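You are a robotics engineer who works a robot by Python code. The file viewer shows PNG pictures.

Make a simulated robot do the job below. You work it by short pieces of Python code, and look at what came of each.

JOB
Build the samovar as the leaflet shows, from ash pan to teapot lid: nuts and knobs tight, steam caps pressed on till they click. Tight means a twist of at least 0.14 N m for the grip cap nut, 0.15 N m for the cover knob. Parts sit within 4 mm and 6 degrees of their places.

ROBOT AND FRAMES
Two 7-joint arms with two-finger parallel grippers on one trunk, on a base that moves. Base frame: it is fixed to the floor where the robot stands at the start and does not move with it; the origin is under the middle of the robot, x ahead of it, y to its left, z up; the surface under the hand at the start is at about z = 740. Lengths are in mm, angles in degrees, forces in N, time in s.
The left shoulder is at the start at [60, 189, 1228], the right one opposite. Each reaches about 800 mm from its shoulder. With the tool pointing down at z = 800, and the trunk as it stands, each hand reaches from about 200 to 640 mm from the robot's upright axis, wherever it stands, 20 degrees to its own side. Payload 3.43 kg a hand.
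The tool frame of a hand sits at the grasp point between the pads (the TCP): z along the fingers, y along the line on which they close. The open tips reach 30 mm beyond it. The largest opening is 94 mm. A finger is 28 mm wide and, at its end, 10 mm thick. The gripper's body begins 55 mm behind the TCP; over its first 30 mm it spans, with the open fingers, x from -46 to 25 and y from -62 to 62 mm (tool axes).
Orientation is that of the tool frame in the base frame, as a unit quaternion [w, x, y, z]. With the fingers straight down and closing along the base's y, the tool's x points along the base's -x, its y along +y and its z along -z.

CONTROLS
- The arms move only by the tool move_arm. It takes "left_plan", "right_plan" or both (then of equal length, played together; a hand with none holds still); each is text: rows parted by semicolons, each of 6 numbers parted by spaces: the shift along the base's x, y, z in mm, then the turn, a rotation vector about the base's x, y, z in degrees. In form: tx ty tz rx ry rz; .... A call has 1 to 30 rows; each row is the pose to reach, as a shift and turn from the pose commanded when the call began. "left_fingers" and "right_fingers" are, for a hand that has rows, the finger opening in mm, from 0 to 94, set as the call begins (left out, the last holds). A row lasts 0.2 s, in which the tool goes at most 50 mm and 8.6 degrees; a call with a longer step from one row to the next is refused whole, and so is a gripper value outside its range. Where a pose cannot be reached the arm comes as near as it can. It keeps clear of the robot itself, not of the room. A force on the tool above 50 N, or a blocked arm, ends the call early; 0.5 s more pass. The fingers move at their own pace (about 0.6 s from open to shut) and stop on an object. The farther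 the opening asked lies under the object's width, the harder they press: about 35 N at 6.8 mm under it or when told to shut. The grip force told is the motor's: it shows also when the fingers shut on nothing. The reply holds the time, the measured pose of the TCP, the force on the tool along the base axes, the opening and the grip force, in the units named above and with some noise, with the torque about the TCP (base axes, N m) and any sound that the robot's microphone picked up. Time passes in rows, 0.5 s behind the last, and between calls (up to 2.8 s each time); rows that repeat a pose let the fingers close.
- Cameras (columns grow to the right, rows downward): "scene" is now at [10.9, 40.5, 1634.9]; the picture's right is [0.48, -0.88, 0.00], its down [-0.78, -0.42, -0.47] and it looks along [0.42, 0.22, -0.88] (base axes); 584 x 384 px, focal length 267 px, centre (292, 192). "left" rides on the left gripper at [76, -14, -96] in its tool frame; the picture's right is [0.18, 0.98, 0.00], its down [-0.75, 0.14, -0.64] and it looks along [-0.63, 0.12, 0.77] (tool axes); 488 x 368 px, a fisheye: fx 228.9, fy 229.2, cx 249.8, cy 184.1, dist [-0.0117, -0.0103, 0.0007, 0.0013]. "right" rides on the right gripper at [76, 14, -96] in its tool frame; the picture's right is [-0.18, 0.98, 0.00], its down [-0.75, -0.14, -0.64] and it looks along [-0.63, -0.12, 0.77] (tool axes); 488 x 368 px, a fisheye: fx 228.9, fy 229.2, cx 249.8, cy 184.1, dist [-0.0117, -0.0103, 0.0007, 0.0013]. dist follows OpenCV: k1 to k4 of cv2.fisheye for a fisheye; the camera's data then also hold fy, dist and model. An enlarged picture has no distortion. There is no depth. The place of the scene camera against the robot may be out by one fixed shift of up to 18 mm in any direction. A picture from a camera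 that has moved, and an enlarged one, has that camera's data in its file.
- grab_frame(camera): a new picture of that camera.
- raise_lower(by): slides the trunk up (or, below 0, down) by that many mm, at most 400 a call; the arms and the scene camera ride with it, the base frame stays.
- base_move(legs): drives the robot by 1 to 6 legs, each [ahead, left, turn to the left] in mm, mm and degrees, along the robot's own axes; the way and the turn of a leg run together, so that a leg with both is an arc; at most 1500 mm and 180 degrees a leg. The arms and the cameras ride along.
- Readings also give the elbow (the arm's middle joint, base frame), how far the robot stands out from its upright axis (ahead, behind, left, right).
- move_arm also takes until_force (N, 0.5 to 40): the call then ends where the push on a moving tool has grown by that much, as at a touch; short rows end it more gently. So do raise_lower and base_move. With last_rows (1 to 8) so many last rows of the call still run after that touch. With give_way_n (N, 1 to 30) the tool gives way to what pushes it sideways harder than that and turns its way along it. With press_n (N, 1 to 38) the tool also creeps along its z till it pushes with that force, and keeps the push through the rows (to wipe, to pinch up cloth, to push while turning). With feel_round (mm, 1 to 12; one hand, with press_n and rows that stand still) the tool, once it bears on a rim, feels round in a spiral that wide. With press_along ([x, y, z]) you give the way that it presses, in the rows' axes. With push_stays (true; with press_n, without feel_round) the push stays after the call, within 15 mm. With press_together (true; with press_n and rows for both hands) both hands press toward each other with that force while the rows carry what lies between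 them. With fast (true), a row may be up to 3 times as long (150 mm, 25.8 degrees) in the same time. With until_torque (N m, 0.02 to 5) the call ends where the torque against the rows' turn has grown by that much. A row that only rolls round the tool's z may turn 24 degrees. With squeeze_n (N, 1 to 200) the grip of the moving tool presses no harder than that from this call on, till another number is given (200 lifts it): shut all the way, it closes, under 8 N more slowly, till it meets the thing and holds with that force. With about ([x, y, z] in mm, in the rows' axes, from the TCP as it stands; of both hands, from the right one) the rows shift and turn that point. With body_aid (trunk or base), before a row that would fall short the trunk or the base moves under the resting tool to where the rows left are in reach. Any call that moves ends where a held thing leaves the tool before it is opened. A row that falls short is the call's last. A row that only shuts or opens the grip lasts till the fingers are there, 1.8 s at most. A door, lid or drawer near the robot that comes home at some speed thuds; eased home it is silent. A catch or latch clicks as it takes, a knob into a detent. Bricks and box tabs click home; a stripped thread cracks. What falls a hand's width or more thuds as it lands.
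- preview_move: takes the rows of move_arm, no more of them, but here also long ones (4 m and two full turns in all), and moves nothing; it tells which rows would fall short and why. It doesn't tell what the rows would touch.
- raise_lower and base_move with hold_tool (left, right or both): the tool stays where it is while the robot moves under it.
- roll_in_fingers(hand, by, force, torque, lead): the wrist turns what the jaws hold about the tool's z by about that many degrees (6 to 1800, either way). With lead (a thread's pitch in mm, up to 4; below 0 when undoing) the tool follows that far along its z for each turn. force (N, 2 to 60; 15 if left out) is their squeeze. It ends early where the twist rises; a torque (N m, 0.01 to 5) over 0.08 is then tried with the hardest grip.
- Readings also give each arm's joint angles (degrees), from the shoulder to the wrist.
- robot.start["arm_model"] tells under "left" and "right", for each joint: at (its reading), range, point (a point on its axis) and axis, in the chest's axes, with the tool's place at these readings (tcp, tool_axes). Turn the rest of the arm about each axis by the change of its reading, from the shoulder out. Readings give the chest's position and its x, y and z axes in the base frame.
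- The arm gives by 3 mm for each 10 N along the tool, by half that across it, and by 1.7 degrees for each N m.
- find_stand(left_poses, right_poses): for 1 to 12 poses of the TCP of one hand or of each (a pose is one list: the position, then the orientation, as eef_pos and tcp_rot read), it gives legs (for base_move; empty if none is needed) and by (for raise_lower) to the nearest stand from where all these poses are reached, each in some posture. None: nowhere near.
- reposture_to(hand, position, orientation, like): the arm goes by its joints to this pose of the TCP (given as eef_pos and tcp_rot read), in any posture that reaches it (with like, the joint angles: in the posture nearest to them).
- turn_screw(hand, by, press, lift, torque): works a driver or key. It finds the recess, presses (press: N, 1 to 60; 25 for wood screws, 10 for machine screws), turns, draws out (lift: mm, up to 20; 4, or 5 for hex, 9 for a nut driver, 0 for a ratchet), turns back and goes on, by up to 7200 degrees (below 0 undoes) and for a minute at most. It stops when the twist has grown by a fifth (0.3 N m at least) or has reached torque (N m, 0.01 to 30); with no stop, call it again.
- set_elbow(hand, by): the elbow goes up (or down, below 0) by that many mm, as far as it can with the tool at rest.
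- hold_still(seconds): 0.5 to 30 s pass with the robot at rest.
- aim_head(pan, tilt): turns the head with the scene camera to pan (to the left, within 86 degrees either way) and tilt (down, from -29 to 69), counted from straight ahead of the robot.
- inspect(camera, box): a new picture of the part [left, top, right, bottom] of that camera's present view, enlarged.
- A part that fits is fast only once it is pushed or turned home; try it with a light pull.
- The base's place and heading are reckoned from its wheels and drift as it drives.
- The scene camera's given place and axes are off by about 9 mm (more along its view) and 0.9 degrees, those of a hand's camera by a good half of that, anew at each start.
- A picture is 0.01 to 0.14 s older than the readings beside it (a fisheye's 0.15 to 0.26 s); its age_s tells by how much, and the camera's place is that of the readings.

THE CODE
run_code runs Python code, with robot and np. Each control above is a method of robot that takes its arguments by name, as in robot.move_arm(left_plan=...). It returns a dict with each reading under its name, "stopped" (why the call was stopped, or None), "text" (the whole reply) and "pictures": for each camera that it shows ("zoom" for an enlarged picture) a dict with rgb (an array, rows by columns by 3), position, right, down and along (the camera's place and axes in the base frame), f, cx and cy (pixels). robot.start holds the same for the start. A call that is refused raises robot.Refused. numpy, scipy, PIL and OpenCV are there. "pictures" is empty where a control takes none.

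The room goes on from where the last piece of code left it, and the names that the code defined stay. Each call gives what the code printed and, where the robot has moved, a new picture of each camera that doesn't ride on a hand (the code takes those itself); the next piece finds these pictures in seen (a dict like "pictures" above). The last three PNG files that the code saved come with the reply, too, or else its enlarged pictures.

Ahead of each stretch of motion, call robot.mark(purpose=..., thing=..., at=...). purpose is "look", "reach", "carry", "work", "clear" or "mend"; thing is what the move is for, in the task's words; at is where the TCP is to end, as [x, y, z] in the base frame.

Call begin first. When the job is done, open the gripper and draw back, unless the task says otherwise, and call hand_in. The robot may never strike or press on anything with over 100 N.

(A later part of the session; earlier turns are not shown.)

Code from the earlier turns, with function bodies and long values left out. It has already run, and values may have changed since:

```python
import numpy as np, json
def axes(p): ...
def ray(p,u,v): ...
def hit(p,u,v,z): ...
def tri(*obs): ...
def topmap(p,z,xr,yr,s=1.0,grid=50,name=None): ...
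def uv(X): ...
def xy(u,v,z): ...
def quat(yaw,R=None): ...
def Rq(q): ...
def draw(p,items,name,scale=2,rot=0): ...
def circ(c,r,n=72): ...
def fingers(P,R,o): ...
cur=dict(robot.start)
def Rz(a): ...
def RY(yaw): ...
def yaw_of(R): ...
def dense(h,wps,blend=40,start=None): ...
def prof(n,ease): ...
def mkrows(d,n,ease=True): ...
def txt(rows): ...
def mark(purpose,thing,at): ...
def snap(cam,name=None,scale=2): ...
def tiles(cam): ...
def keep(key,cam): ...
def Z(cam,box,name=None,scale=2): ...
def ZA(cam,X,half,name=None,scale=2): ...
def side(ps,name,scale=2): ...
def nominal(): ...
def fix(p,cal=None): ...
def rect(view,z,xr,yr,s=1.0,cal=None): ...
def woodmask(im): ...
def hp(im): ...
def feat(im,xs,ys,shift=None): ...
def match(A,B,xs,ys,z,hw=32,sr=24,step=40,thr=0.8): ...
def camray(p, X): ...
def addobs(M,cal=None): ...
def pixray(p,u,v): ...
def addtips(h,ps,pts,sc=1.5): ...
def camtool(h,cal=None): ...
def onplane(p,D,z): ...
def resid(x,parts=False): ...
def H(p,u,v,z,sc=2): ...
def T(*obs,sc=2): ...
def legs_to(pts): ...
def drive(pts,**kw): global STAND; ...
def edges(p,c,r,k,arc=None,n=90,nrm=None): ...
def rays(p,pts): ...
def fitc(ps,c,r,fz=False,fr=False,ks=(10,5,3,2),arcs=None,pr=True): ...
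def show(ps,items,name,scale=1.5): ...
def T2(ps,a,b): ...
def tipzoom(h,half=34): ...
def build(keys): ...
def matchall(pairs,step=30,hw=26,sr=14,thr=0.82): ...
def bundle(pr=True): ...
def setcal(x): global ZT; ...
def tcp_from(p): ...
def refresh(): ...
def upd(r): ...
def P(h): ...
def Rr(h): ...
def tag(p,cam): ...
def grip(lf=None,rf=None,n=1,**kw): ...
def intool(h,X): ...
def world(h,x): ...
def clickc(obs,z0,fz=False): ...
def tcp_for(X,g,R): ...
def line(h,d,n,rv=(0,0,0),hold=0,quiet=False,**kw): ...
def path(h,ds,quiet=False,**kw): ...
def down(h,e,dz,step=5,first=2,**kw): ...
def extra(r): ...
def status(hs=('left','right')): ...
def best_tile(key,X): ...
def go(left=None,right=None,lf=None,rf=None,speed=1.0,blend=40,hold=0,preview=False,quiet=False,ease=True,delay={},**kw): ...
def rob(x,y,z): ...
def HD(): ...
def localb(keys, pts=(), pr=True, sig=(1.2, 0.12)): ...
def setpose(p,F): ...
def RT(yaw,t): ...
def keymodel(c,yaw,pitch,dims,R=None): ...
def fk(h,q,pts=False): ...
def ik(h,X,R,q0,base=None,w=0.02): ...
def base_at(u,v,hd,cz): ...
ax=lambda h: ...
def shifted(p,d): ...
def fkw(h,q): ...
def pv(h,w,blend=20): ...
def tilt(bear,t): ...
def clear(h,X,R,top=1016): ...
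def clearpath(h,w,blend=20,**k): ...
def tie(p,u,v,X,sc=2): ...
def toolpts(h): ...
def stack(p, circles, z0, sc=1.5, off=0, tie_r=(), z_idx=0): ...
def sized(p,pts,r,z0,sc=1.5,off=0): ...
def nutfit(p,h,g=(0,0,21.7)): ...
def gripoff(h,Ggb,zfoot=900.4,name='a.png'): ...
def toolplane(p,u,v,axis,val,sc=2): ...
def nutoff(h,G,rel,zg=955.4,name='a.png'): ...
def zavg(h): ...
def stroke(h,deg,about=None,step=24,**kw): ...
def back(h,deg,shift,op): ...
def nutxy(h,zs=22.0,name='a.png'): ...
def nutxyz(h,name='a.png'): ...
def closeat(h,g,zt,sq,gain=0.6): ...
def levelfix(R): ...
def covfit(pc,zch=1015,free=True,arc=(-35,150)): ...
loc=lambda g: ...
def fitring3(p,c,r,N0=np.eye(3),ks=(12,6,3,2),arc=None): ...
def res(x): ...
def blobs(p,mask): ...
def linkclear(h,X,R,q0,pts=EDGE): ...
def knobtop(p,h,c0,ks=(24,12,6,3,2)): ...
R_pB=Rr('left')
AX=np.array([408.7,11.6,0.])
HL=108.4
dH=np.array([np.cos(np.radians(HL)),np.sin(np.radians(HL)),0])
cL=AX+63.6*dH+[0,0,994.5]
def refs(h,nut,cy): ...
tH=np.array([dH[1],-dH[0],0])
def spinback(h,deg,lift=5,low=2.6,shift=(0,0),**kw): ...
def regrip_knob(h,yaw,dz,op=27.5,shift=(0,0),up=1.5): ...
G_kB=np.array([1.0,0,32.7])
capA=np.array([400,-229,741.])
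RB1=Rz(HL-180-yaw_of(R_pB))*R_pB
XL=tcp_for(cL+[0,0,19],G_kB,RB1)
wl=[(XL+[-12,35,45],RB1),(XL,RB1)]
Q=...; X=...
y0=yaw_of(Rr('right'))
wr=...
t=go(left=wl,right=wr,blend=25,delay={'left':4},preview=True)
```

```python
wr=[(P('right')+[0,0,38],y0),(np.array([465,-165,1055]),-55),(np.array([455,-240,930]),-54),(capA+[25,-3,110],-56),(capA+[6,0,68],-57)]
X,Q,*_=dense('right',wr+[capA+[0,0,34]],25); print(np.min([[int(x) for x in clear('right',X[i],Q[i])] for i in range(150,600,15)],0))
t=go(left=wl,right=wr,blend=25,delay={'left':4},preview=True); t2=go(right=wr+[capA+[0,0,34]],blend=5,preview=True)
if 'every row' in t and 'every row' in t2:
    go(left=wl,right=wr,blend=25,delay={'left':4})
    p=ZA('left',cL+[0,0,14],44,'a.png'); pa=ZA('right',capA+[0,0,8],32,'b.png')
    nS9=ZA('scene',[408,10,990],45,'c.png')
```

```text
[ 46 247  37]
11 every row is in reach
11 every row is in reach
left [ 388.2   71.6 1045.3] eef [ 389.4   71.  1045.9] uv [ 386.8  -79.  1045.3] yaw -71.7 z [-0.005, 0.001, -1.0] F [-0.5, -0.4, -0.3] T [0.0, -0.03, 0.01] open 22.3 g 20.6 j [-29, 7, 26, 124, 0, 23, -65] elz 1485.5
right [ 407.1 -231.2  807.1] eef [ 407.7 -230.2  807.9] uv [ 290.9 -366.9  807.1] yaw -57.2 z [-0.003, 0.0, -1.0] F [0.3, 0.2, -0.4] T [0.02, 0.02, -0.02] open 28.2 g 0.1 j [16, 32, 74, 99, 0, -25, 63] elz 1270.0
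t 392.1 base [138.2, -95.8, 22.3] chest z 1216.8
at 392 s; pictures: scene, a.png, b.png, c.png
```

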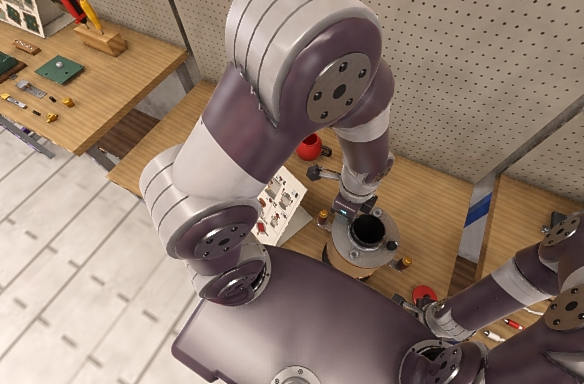

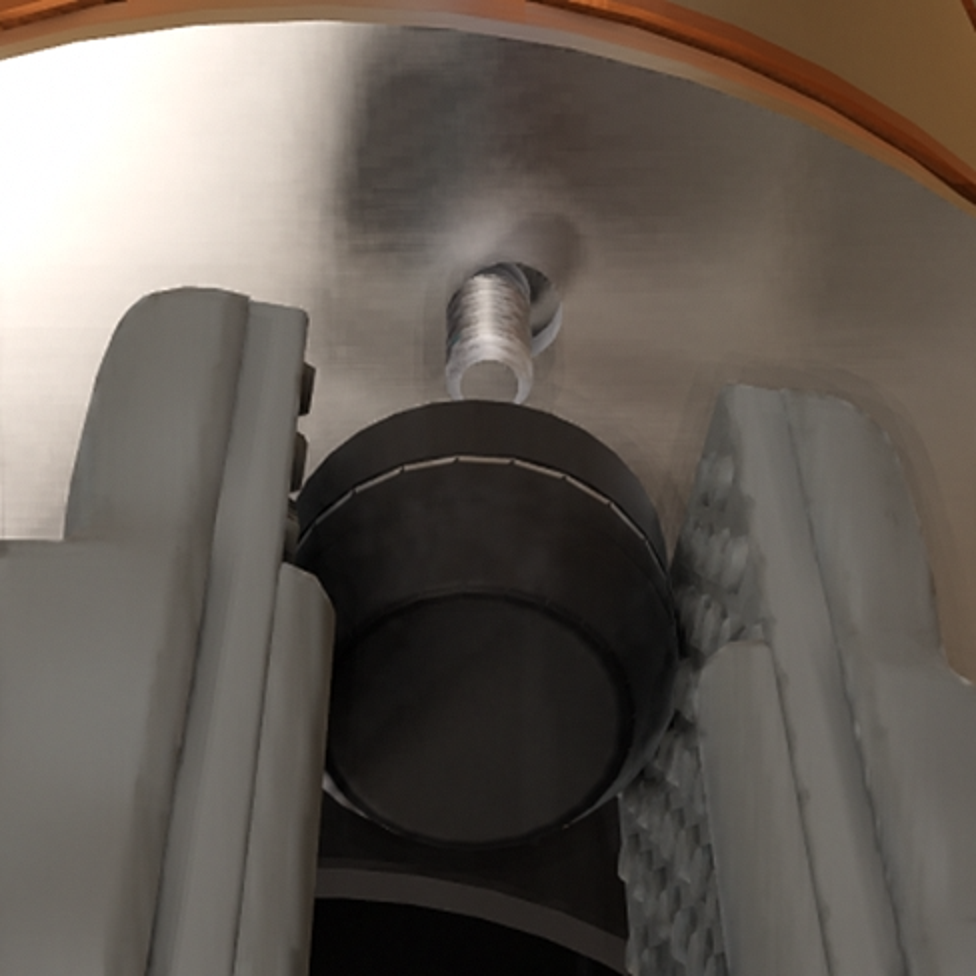

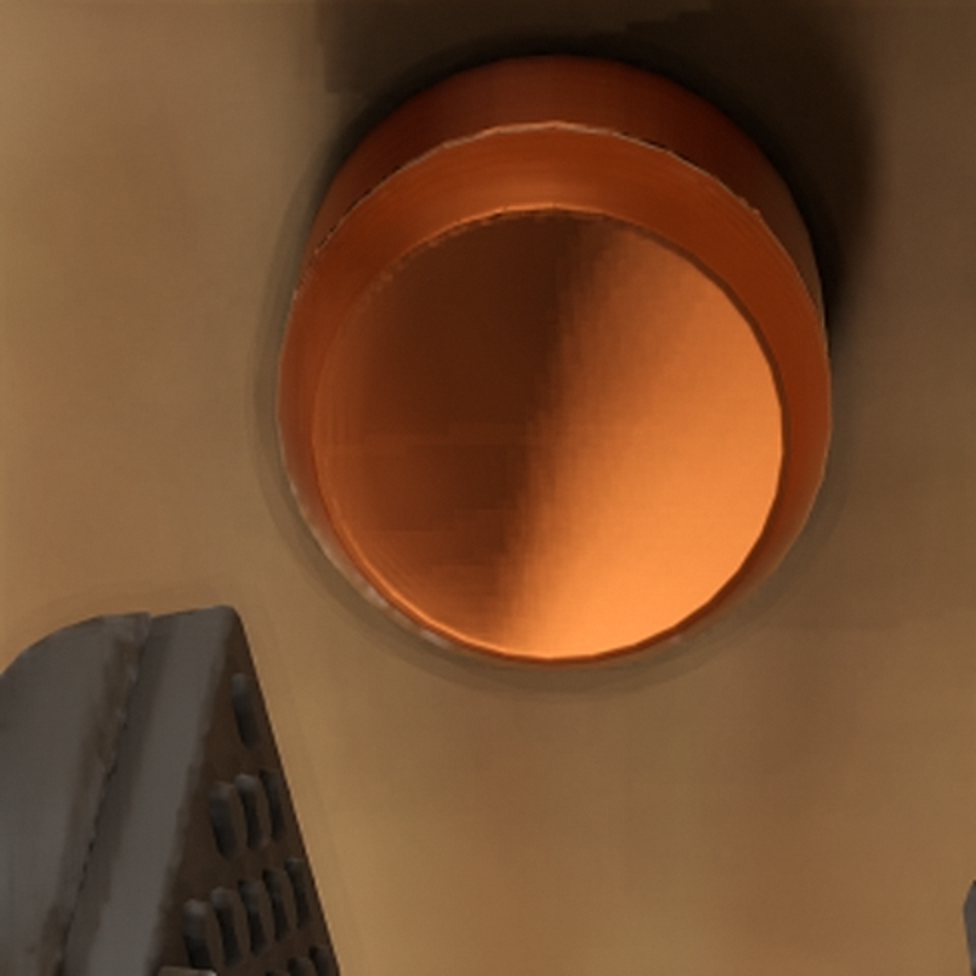

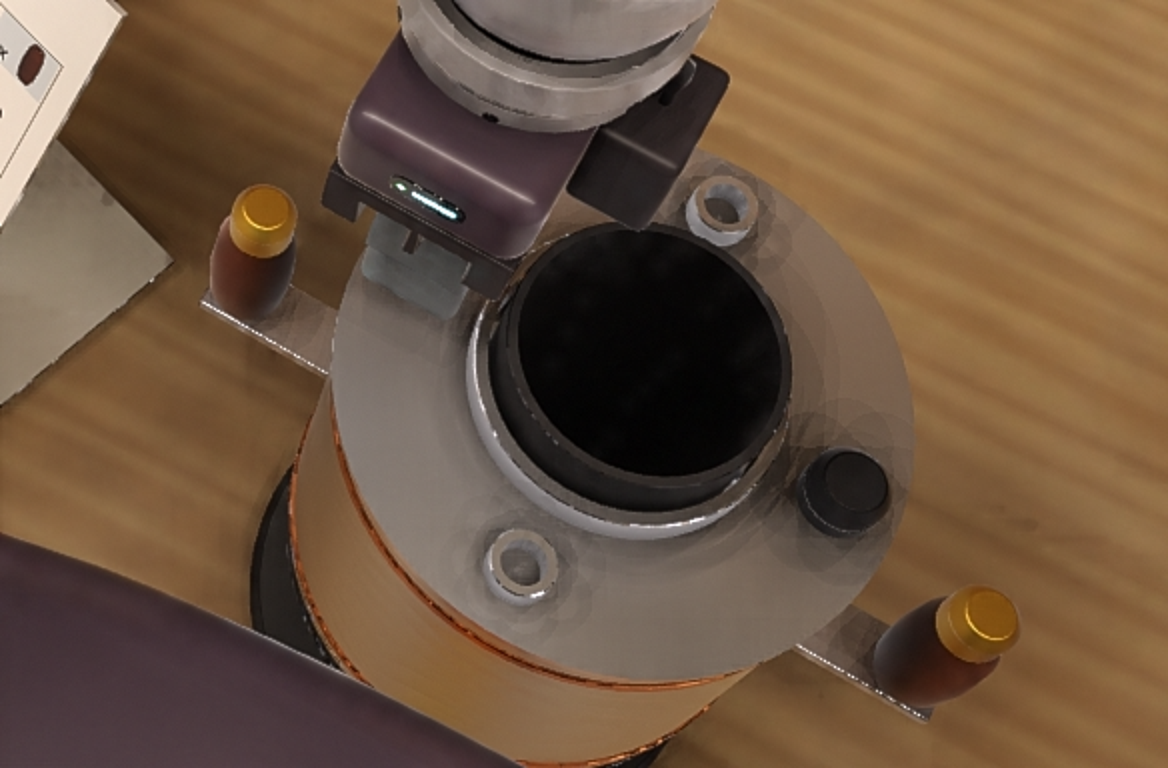

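```python
kf=world('left',G_kB); pL0=p
pwL=ZA('left',AX+(cL-AX)*[1,1,0]+[0,0,990],110)
for zz in (983,):
    ce,re=fitc([p],AX+[0,0,zz],82.7,fz=True,fr=True,ks=(16,8,3),arcs=[(HL-22,HL+22)])
ce2,_=fitc([pwL],AX+[0,0,982],82.7,fr=True,ks=(10,5,3,2),arcs=[(HL-70,HL+70)])
for zt in (993.6,994.5):
    S0=H(p,489,383,zt); print(zt,S0,'stud-knob',S0-kf,'radial',((S0-kf)@dH).round(2),'tang',((S0-kf)@tH).round(2),'r from cover centre',((S0-ce)@dH).round(2))
xc=stack(pa,[[(320,215),(365,140),(440,82),(555,53),(660,75),(745,135),(805,230)],[(280,400),(300,285),(380,185),(480,133),(560,123),(660,147),(760,215),(822,320),(831,410),(800,530),(300,510),(370,598)],[(312,440),(345,320),(440,238),(555,207),(660,228),(750,305),(790,430),(750,565),(660,643),(555,662),(440,638),(340,550)]],741,sc=2,tie_r=[(0,1)])
show([pwL],[circ(ce2,82.7)],'a.png',2)
```

```text
circle [408.92, 12.23, 983.0] r 82.70 n 90 inl 1.00 med 0.03
circle [408.99, 12.45, 983.31] r 82.70 n 85 inl 0.98 med 0.10
993.6 [388.9  72.4 993.6] stud-knob [  1.1  -0.2 -19. ] radial -0.55 tang 1.01 r from cover centre 63.45
994.5 [388.6  72.8 994.5] stud-knob [  0.9   0.2 -18.1] radial -0.11 tang 0.92 r from cover centre 63.89
stack [399.32, -225.87, 741.0, 13.03, 750.87, 13.03, 755.01, 10.97] err 0.27
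at 392 s; pictures: a.png
```

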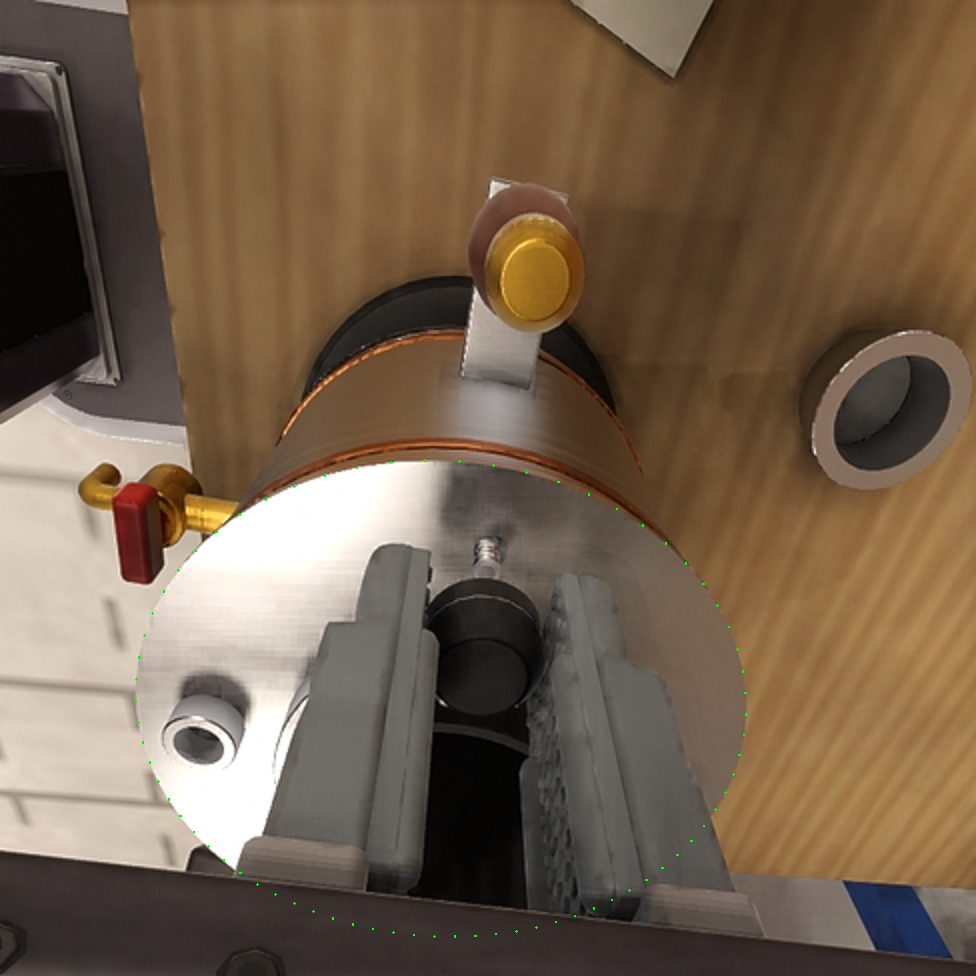

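```python
relL=H(p,489,383,993.8)-ce2; capA=np.array([xc[0],xc[1],741.])
eL=ce2+relL-kf; eR=capA+[0,0,33.0]-P('right'); print(eL,eR)
n=6; fl=[0.3,0.7,1,1,1,1]; zl=[1,3,6,10,13.5,16]; zr=[.04,.12,.35,.6,.85,1]
rl=[np.r_[eL[:2]*fl[i]*0.8,-zl[i],0,0,0] for i in range(n)]; rr=[np.r_[eR[:2]*fl[i],eR[2]*zr[i],0,0,0] for i in range(n)]
r=upd(robot.move_arm(left_plan=txt(rl),right_plan=txt(rr),right_fingers=40,until_force=5)); extra(r); status()
def rimfit(h,ang,half=70):
    pw_=ZA(h,AX+63.6*np.array([np.cos(np.radians(ang)),np.sin(np.radians(ang)),0])+[0,0,990],115)
    ce,_=fitc([pw_],AX+[0,0,983],82.7,fz=True,fr=True,ks=(8,4),arcs=[(ang-half,ang+half)],pr=False)
    ce,_=fitc([pw_],ce,82.7,fr=True,ks=(3,2),arcs=[(ang-half,ang+half)]); return ce,pw_
ce,pw_=rimfit('left',HL); e=ce+relL-world('left',G_kB); print('stud-knob',e,'radial',e@dH,'tang',e@tH)
pa=ZA('right',capA+[0,0,8],40); show([pw_,pa],[circ(ce,82.7),circ(capA+[0,0,14],11,40)],'a.png',2)
```

```text
[  1.1  -0.1 -18.8] [ -7.8   5.3 -33.1]
left [ 390.6   71.9 1030.4] eef [ 391.4   71.3 1031.2] uv [ 389.1  -79.7 1030.4] yaw -71.8 z [-0.007, 0.003, -1.0] F [-0.4, -0.2, 0.0] T [0.03, -0.03, -0.01] open 22.3 g 20.6 j [-29, 10, 27, 124, 0, 20, -64] elz 1477.2
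right [ 399.2 -224.7  773.7] eef [ 399.6 -223.2  774.1] uv [ 285.9 -357.9  773.7] yaw -57.3 z [-0.0, 0.004, -1.0] F [-0.8, 0.5, 0.8] T [0.0, -0.01, 0.03] open 40.0 g 0.0 j [14, 40, 76, 91, 0, -28, 67] elz 1236.4
t 394.8 base [138.3, -95.8, 22.3] chest z 1216.8
circle [409.05, 13.18, 983.1] r 82.70 n 85 inl 0.98 med 0.11
stud-knob [-1.2  0.3 -4.2] radial 0.707530580605953 tang -1.0496936508346486
at 395 s; pictures: scene, a.png
```

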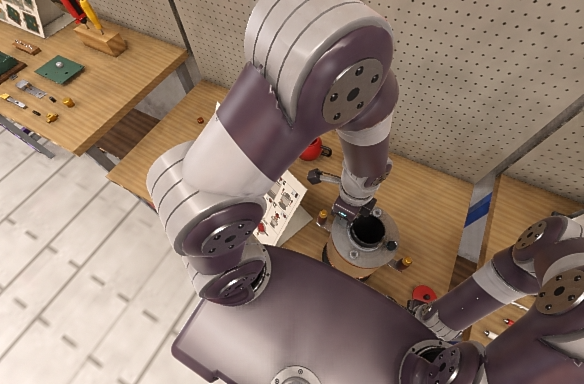

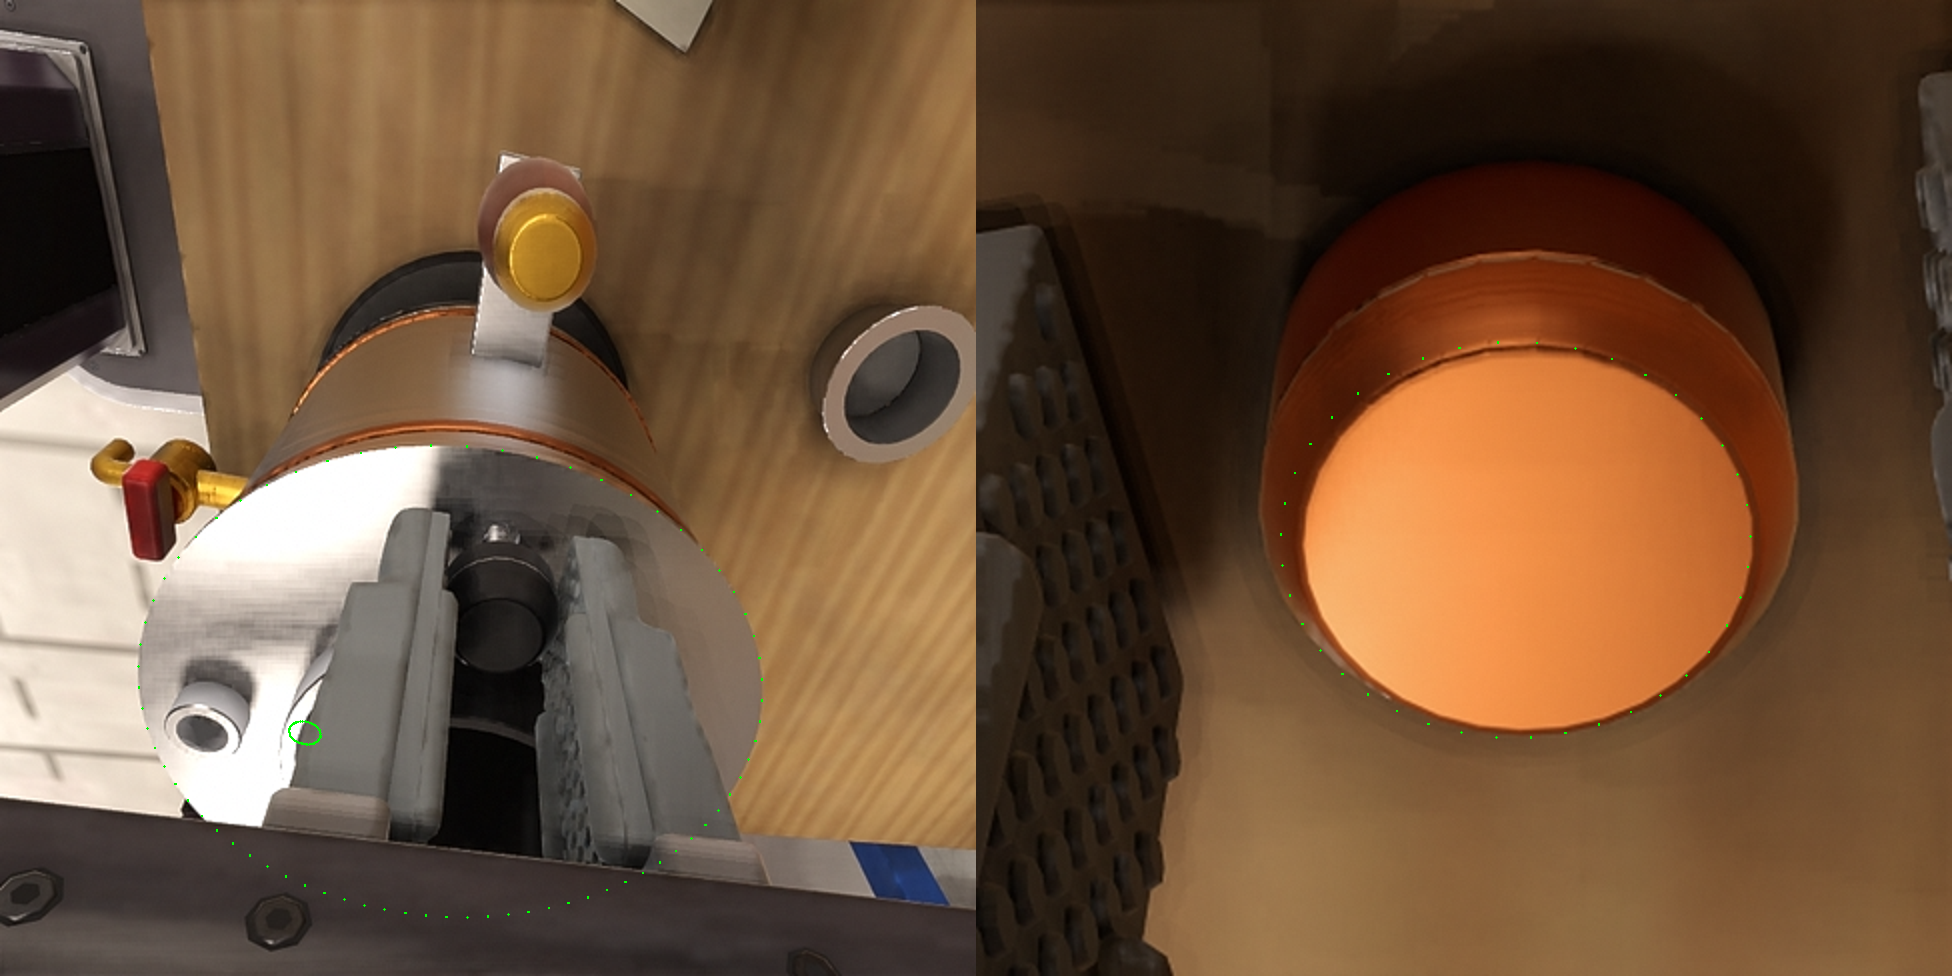

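```python
rl=[[-0.5,0.15,-0.5,0,0,0]]+[[-1.0,0.3,-1.5,0,0,0]]*4; rr=[np.zeros(6)]*5
r=upd(robot.move_arm(left_plan=txt(rl),right_plan=txt(rr),right_fingers=0,squeeze_n=20)); extra(r); status()
ce,pw_=rimfit('left',HL); e=ce+relL-world('left',G_kB); print('stud-knob',e,'radial',e@dH,'tang',e@tH)
pa=ZA('right',capA+[0,0,8],40)
ct,rt=fitc([pa],world('right',[0,0,19]),10.8,fz=True,ks=(16,8,3,2),arcs=[(30,330)]); cs,rs=fitc([pa],ct-[0,0,4.1],13.0,fz=True,fr=True,ks=(4,2),arcs=[(80,170)])
G_cA=intool('right',cs*[1,1,0]+[0,0,741]); R_pC=Rr('right'); print(G_cA,intool('right',ct))
p=ZA('left',cL+[0,0,4],40); show([p,pa],[circ(ct,rt,40),circ(cs,13,40)],'a.png',2)
```

```text
left [ 389.4   69.7 1030.4] eef [ 390.6   69.9 1028.9] uv [ 387.1  -81.3 1030.4] yaw -71.7 z [-0.006, 0.001, -1.0] F [0.2, 0.2, -0.3] T [-0.01, 0.01, 0.0] open 22.3 g 20.4 j [-30, 10, 28, 124, 0, 20, -64] elz 1478.2
right [ 398.6 -223.8  774.9] eef [ 399.1 -224.7  774.6] uv [ 285.7 -356.8  774.9] yaw -57.2 z [0.002, -0.001, -1.0] F [-0.5, 0.4, 1.0] T [0.0, 0.0, -0.04] open 24.9 g 21.1 j [13, 40, 76, 91, 0, -28, 67] elz 1240.7
t 396.6 base [138.3, -95.8, 22.3] chest z 1216.8
circle [409.3, 11.11, 983.78] r 82.70 n 87 inl 0.98 med 0.10
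stud-knob [ 0.3  0.5 -3.4] radial 0.3904654677409886 tang 0.41711628542368134
circle [397.72, -224.55, 755.91] r 11.23 n 56 inl 1.00 med 0.07
circle [397.75, -224.44, 751.81] r 13.00 n 37 inl 1.00 med 0.07
[-0.1 -1.1 33.9] [-0.2 -1.2 19. ]
at 397 s; pictures: scene, a.png
```

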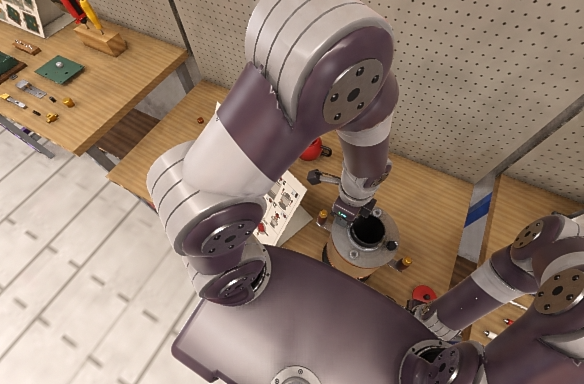

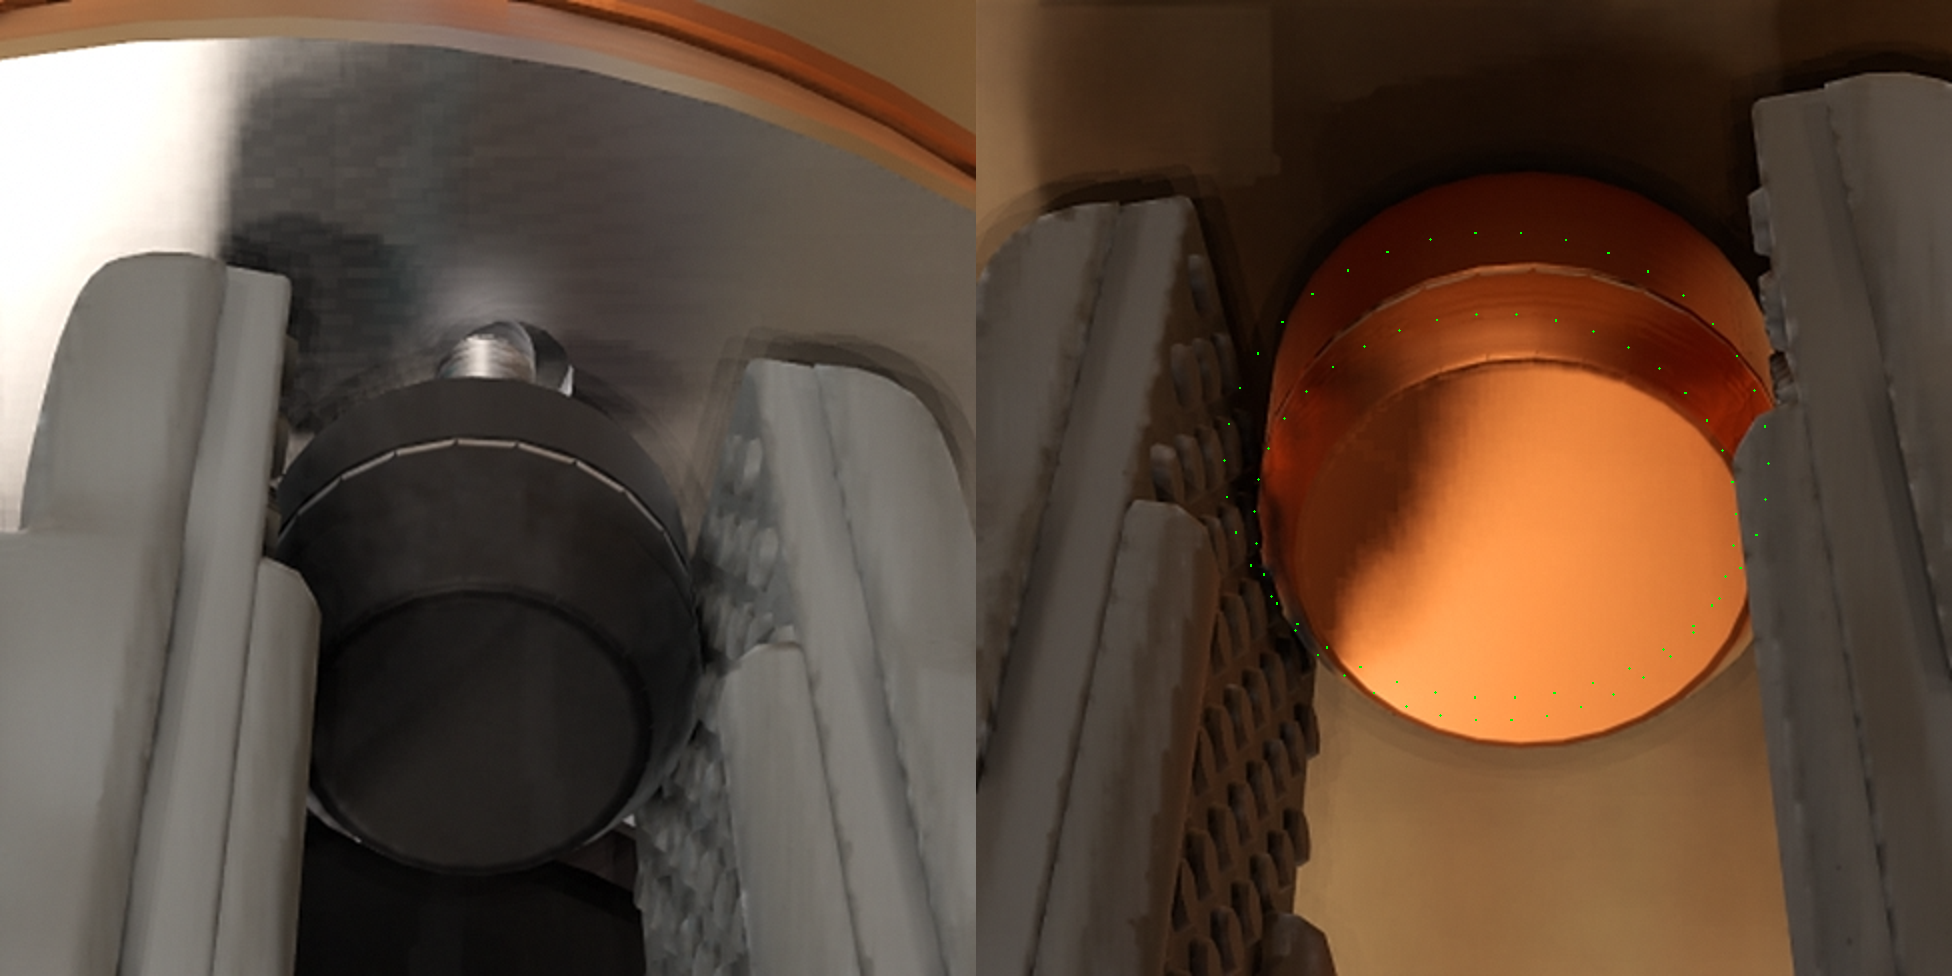

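```python
ct,rt=fitc([pa],H(pa,1526-976,550,755.3),10.8,fz=True,ks=(3,2)); cs,rs=fitc([pa],ct-[0,0,4.1],12.9,fz=True,ks=(3,2))
G_cA=intool('right',cs*[1,1,0]+[0,0,741.3]); print(G_cA)
down('left',[0.1,0.2],13,step=2,first=1,until_force=3.5)
kf=world('left',G_kB); print(kf,zavg('left'))
ce,pw_=rimfit('left',HL); e=ce+relL-world('left',G_kB); print('stud-knob',e,'radial',e@dH,'tang',e@tH)
p=ZA('left',cL+[0,0,2],40,'a.png')
```

```text
circle [399.87, -225.83, 755.3] r 10.91 n 67 inl 1.00 med 0.05
circle [399.83, -225.74, 751.2] r 13.02 n 49 inl 1.00 med 0.07
[-2.3 -0.  33.6]
>> stopped in row 3 (left hand): the force on the tool changed by as much as was asked; the commanded pose now lies on the row's line, as far along as the tool got
left [ 389.1   70.4 1027.5] eef [ 390.5   70.3 1027.4] uv [ 387.2  -80.5 1027.5] yaw -71.7 z [-0.005, 0.002, -1.0] F [-0.1, 0.5, 1.0] T [0.03, -0.01, 0.0] open 22.3 g 20.9 j [-30, 10, 28, 124, 0, 19, -64] elz 1478.8
t 397.8 base [138.3, -95.8, 22.3] chest z 1216.8
[388.7  71.4 994.8] 1027.4413738704875
circle [409.77, 11.52, 983.27] r 82.70 n 87 inl 0.98 med 0.10
stud-knob [ 0.9  0.2 -1. ] radial -0.1124020386843306 tang 0.9290766218419951
at 398 s; pictures: scene, a.png
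```

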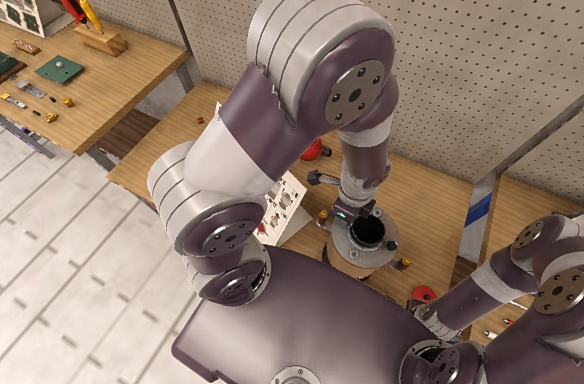

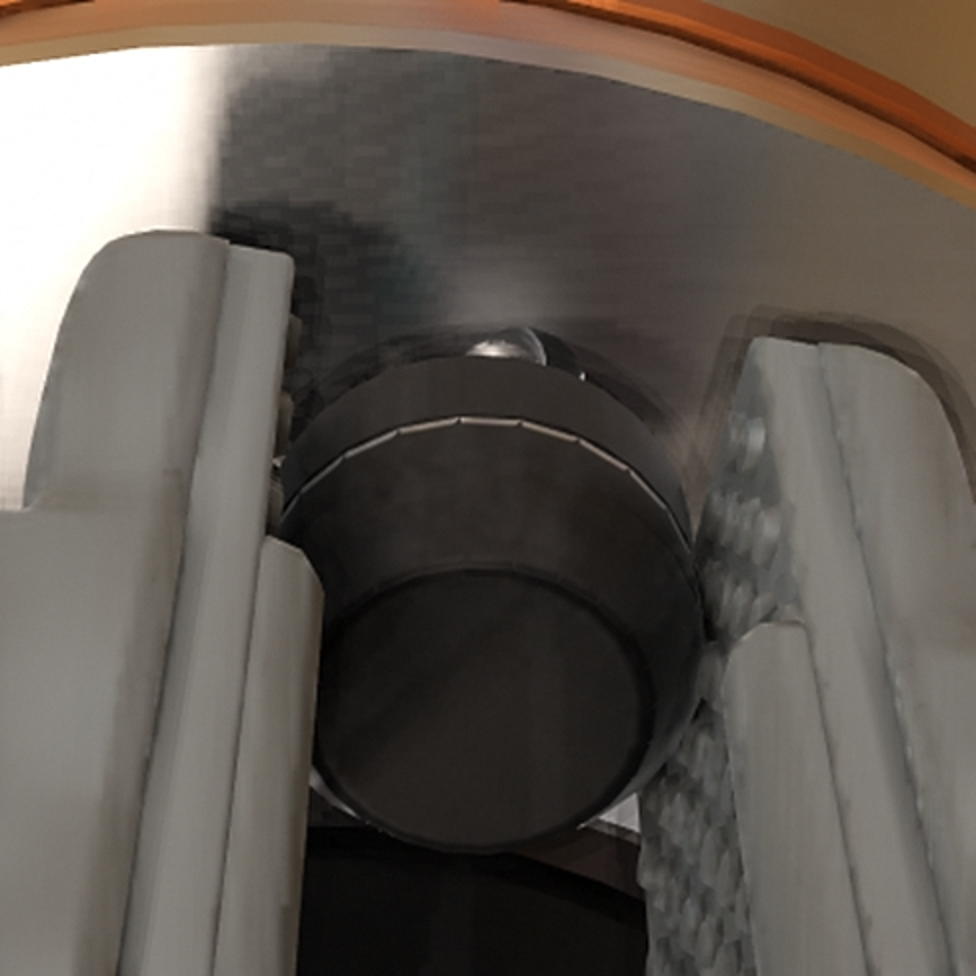

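```python
e=tH*0.6+dH*0.35
path('left',[[*e[:2],0.5],[*e[:2],0.2],[*e[:2],-1.5],[*e[:2],-3.5],[*e[:2],-5.5],[*e[:2],-7.5],[*e[:2],-9]],until_force=3.5)
kf=world('left',G_kB); print(kf,zavg('left'))
ce,pw_=rimfit('left',HL); e=ce+relL-world('left',G_kB); print('stud-knob',e,'radial',e@dH,'tang',e@tH)
p=ZA('left',cL+[0,0,2],40,'a.png')
```

```text
>> stopped in row 4 (left hand): the force on the tool changed by as much as was asked; the commanded pose now lies on the row's line, as far along as the tool got
left [ 391.    71.6 1026.5] eef [ 391.4   70.5 1028.1] uv [ 389.4  -80.1 1026.5] yaw -71.7 z [-0.004, 0.003, -1.0] F [0.1, 0.0, -0.4] T [0.01, 0.01, -0.02] open 22.3 g 20.6 j [-29, 10, 28, 123, 0, 19, -64] elz 1475.7
t 399.2 base [138.3, -95.8, 22.3] chest z 1216.8
[390.5  72.6 993.8] 1027.3150273166511
circle [410.42, 12.72, 982.36] r 82.70 n 85 inl 0.98 med 0.10
stud-knob [-0.3  0.1 -1. ] radial 0.23254477770634846 tang -0.24327448104679283
at 399 s; pictures: scene, a.png
```

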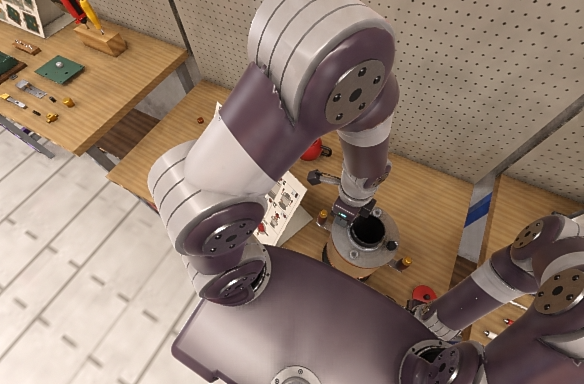

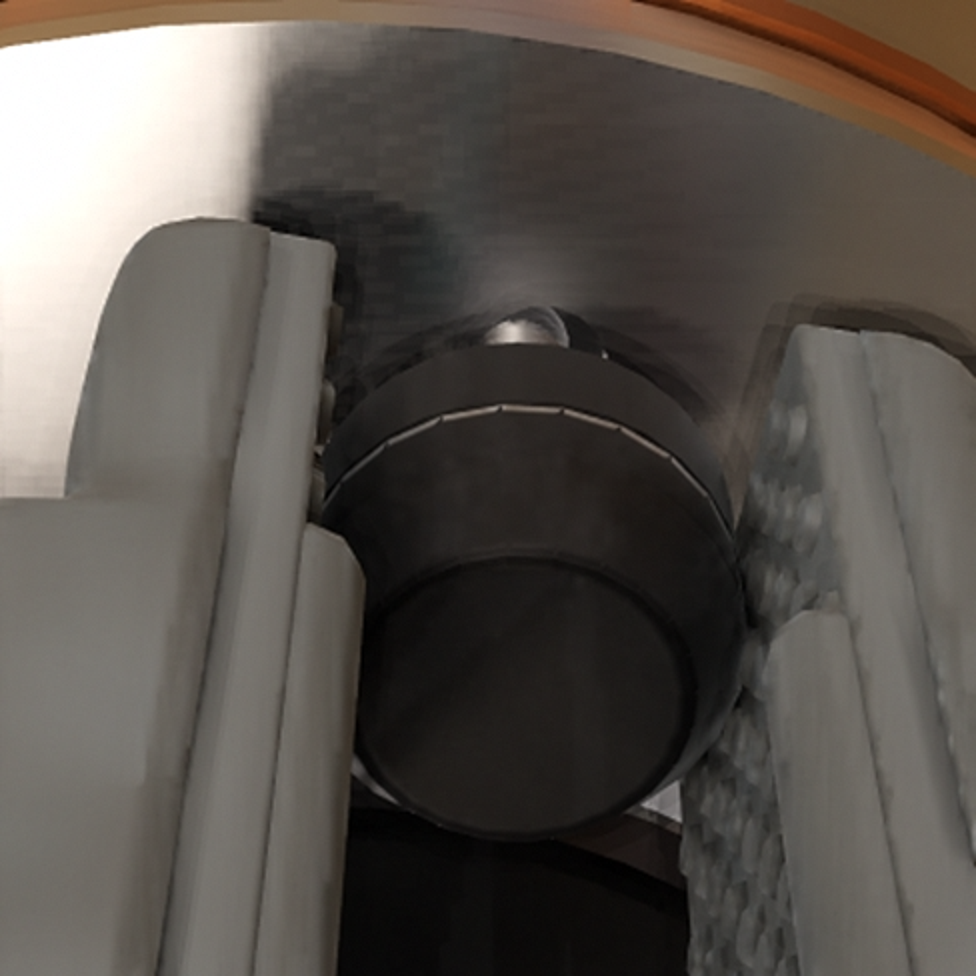

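```python
e=dH*1.2-tH*0.1
path('left',[[*(e*0.5)[:2],0.6],[*e[:2],0.6]])
ce,pw_=rimfit('left',HL); e=ce+relL-world('left',G_kB); print('stud-knob',e,'radial',e@dH,'tang',e@tH)
if -1.6<e@dH<-0.5 and abs(e@tH)<0.7:
    down('left',[0,0],10,step=2,first=1,until_force=3.5)
    kf=world('left',G_kB); print(kf,zavg('left'))
    ce,pw_=rimfit('left',HL); e=ce+relL-world('left',G_kB); print('stud-knob',e,'radial',e@dH,'tang',e@tH)
p=ZA('left',cL+[0,0,2],40,'a.png')
```

```text
left [ 389.    71.5 1028.2] eef [ 389.2   71.6 1028.2] uv [ 387.5  -79.4 1028.2] yaw -71.7 z [-0.004, 0.001, -1.0] F [0.7, 0.3, -0.2] T [0.01, 0.04, 0.01] open 22.3 g 20.7 j [-29, 10, 28, 124, 0, 19, -64] elz 1481.0
t 399.8 base [138.3, -95.8, 22.3] chest z 1216.8
circle [408.9, 11.63, 983.57] r 82.70 n 86 inl 0.99 med 0.09
stud-knob [ 0.2 -0.8 -1.5] radial -0.8495249716342935 tang -0.096762585248116
>> stopped in row 5 (left hand): the force on the tool changed by as much as was asked; the commanded pose now lies on the row's line, as far along as the tool got
left [ 390.    72.4 1021.2] eef [ 390.    72.3 1020.6] uv [ 388.7  -79.  1021.2] yaw -71.7 z [-0.006, 0.001, -1.0] F [-0.6, -1.7, -0.9] T [-0.04, -0.02, 0.0] open 22.3 g 20.5 j [-29, 11, 28, 123, 0, 18, -65] elz 1474.1
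t 401.4 base [138.2, -95.8, 22.3] chest z 1216.8
[389.5  73.3 988.5] 1020.9147705223124
circle [410.19, 12.48, 983.6] r 82.70 n 86 inl 0.97 med 0.09
stud-knob [ 0.5 -0.8  5.6] radial -0.9015599731078858 tang 0.21529125029308602
at 401 s; pictures: scene, a.png
```

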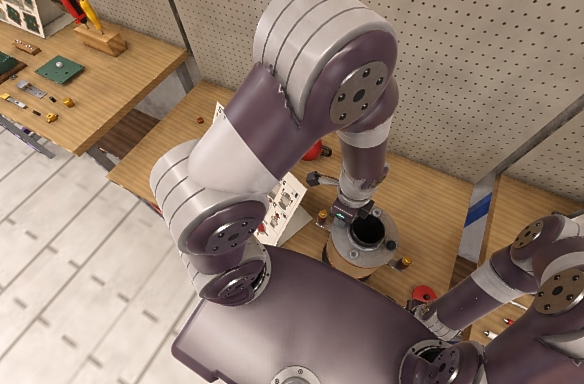

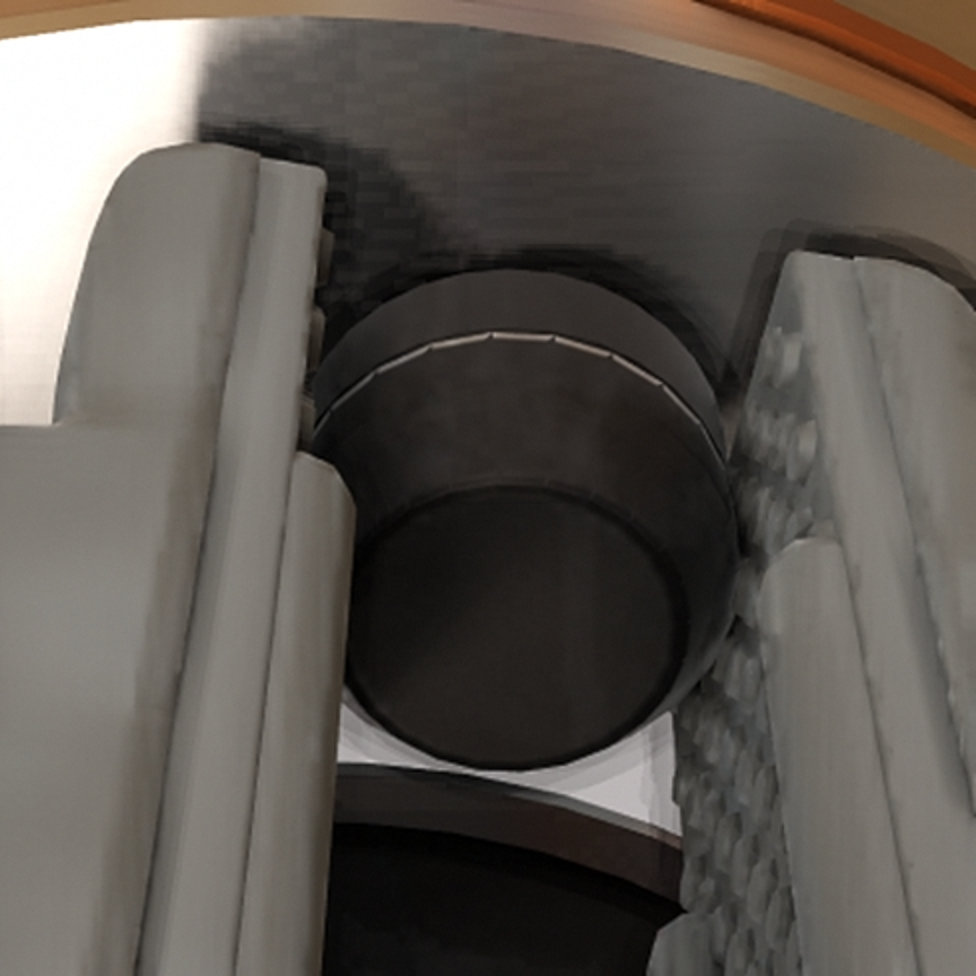

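```python
topL=world('left',[0.3,0,10.9]); mark('work','cover knob',topL+[0,0,30])
path('left',[[0,0,0],[0,0,4],[0,0,17],[0,0,27]],left_fingers=28)
p=ZA('left',topL,34); c,r_=fitc([p],H(p,488,488,topL[2]),8.7,fz=True,ks=(12,6,3,2)); print(intool('left',c)); show([p],[circ(c,r_,40)],'a.png',1.5)
RC1=Rz(18.4-yaw_of(R_pC))*R_pC
wr=[(P('right')+[12,-3,50],-57),(np.array([460,-240,930]),Rz(8)*R_pC),(np.array([505,-190,1040]),Rz(45)*R_pC),(np.array([510,-150,1060]),RC1)]
X,Q,*_=dense('right',wr,25); print(np.min([[int(x) for x in clear('right',X[i],Q[i])] for i in range(0,600,15)],0))
go(right=wr,blend=25,preview=True)
```

```text
left [ 388.7   72.1 1046.2] eef [ 388.2   73.4 1048.1] uv [ 387.4  -78.7 1046.2] yaw -71.7 z [-0.006, 0.001, -1.0] F [1.5, -0.5, -0.1] T [-0.03, 0.04, -0.01] open 28.4 g 0.2 j [-29, 7, 26, 124, 0, 23, -65] elz 1490.4
t 402.8 base [138.3, -95.8, 22.3] chest z 1216.8
circle [390.07, 71.93, 1010.33] r 9.09 n 41 inl 1.00 med 0.06
[-0.7  1.5 35.9]
[ 46 300  42]
13 every row is in reach
at 403 s; pictures: scene, a.png
```

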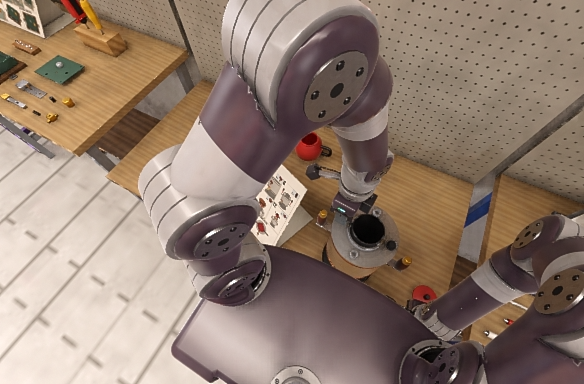

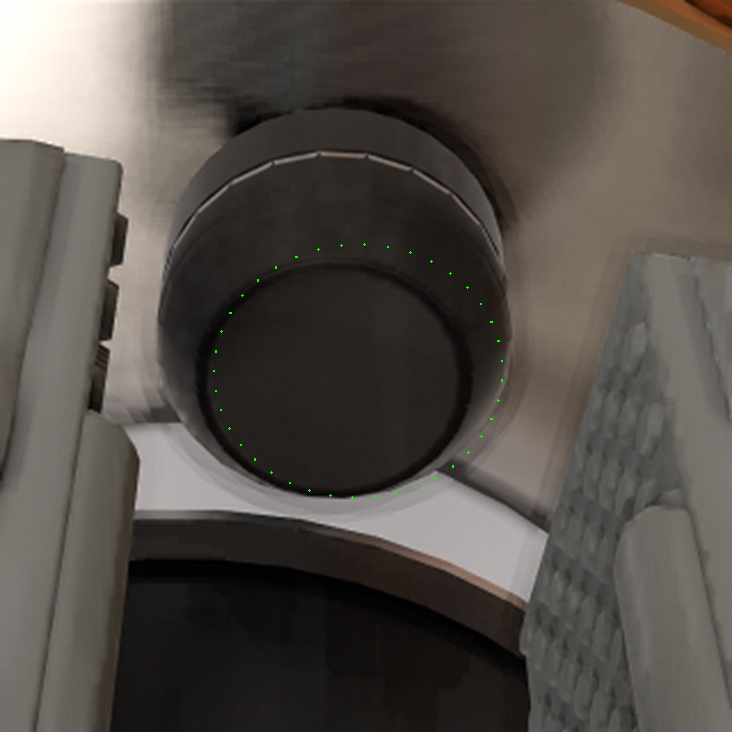

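```python
sh=-1.0*dH; rl=[np.zeros(6),np.r_[sh*0.5,0,0,0]]+[np.r_[sh+[0,0,-1.4*max(0,i-7)],0,0,226*(i+1)/11] for i in range(11)]
rr=mkrows(dense('right',wr,25),13)
r=upd(robot.move_arm(left_plan=txt(rl),right_plan=txt(rr),left_fingers=8)); extra(r); status()
z0=zavg('left')
r=stroke('left',312,press_n=10,until_torque=0.1); print('z',round(zavg('left'),2))
p2=ZA('left',topL-[0,0,8],30,'a.png')
```

```text
left [ 388.7   70.3 1042.7] eef [ 390.3   69.7 1043. ] uv [ 386.8  -80.4 1042.7] yaw 154.6 z [0.002, 0.002, -1.0] F [0.3, 0.7, 0.0] T [0.01, 0.0, -0.02] open 8.7 g 0.0 j [-30, 6, 30, 122, 0, 22, 162] elz 1488.5
right [ 512.3 -151.7 1057.1] eef [ 511.8 -149.8 1057.1] uv [ 418.2 -332.6 1057.1] yaw 18.6 z [0.001, 0.004, -1.0] F [-0.1, 0.5, 0.1] T [-0.03, -0.01, 0.0] open 24.9 g 20.5 j [1, -2, 36, 120, 0, 26, 2] elz 1491.4
t 405.9 base [138.3, -95.8, 22.3] chest z 1218.2
left [ 388.4   72.1 1037.7] eef [ 390.9   72.2 1039. ] uv [ 387.1  -78.7 1037.7] yaw -157.7 z [0.002, 0.009, -1.0] F [-1.3, 2.6, 7.0] T [0.0, 0.04, -0.01] open 8.3 g 0.1 j [-30, 6, 31, 122, -2, 21, -149] elz 1481.6
t 408.9 base [138.3, -95.8, 22.3] chest z 1219.3
dz -4.5
z 1038.34
at 409 s; pictures: scene, a.png
```

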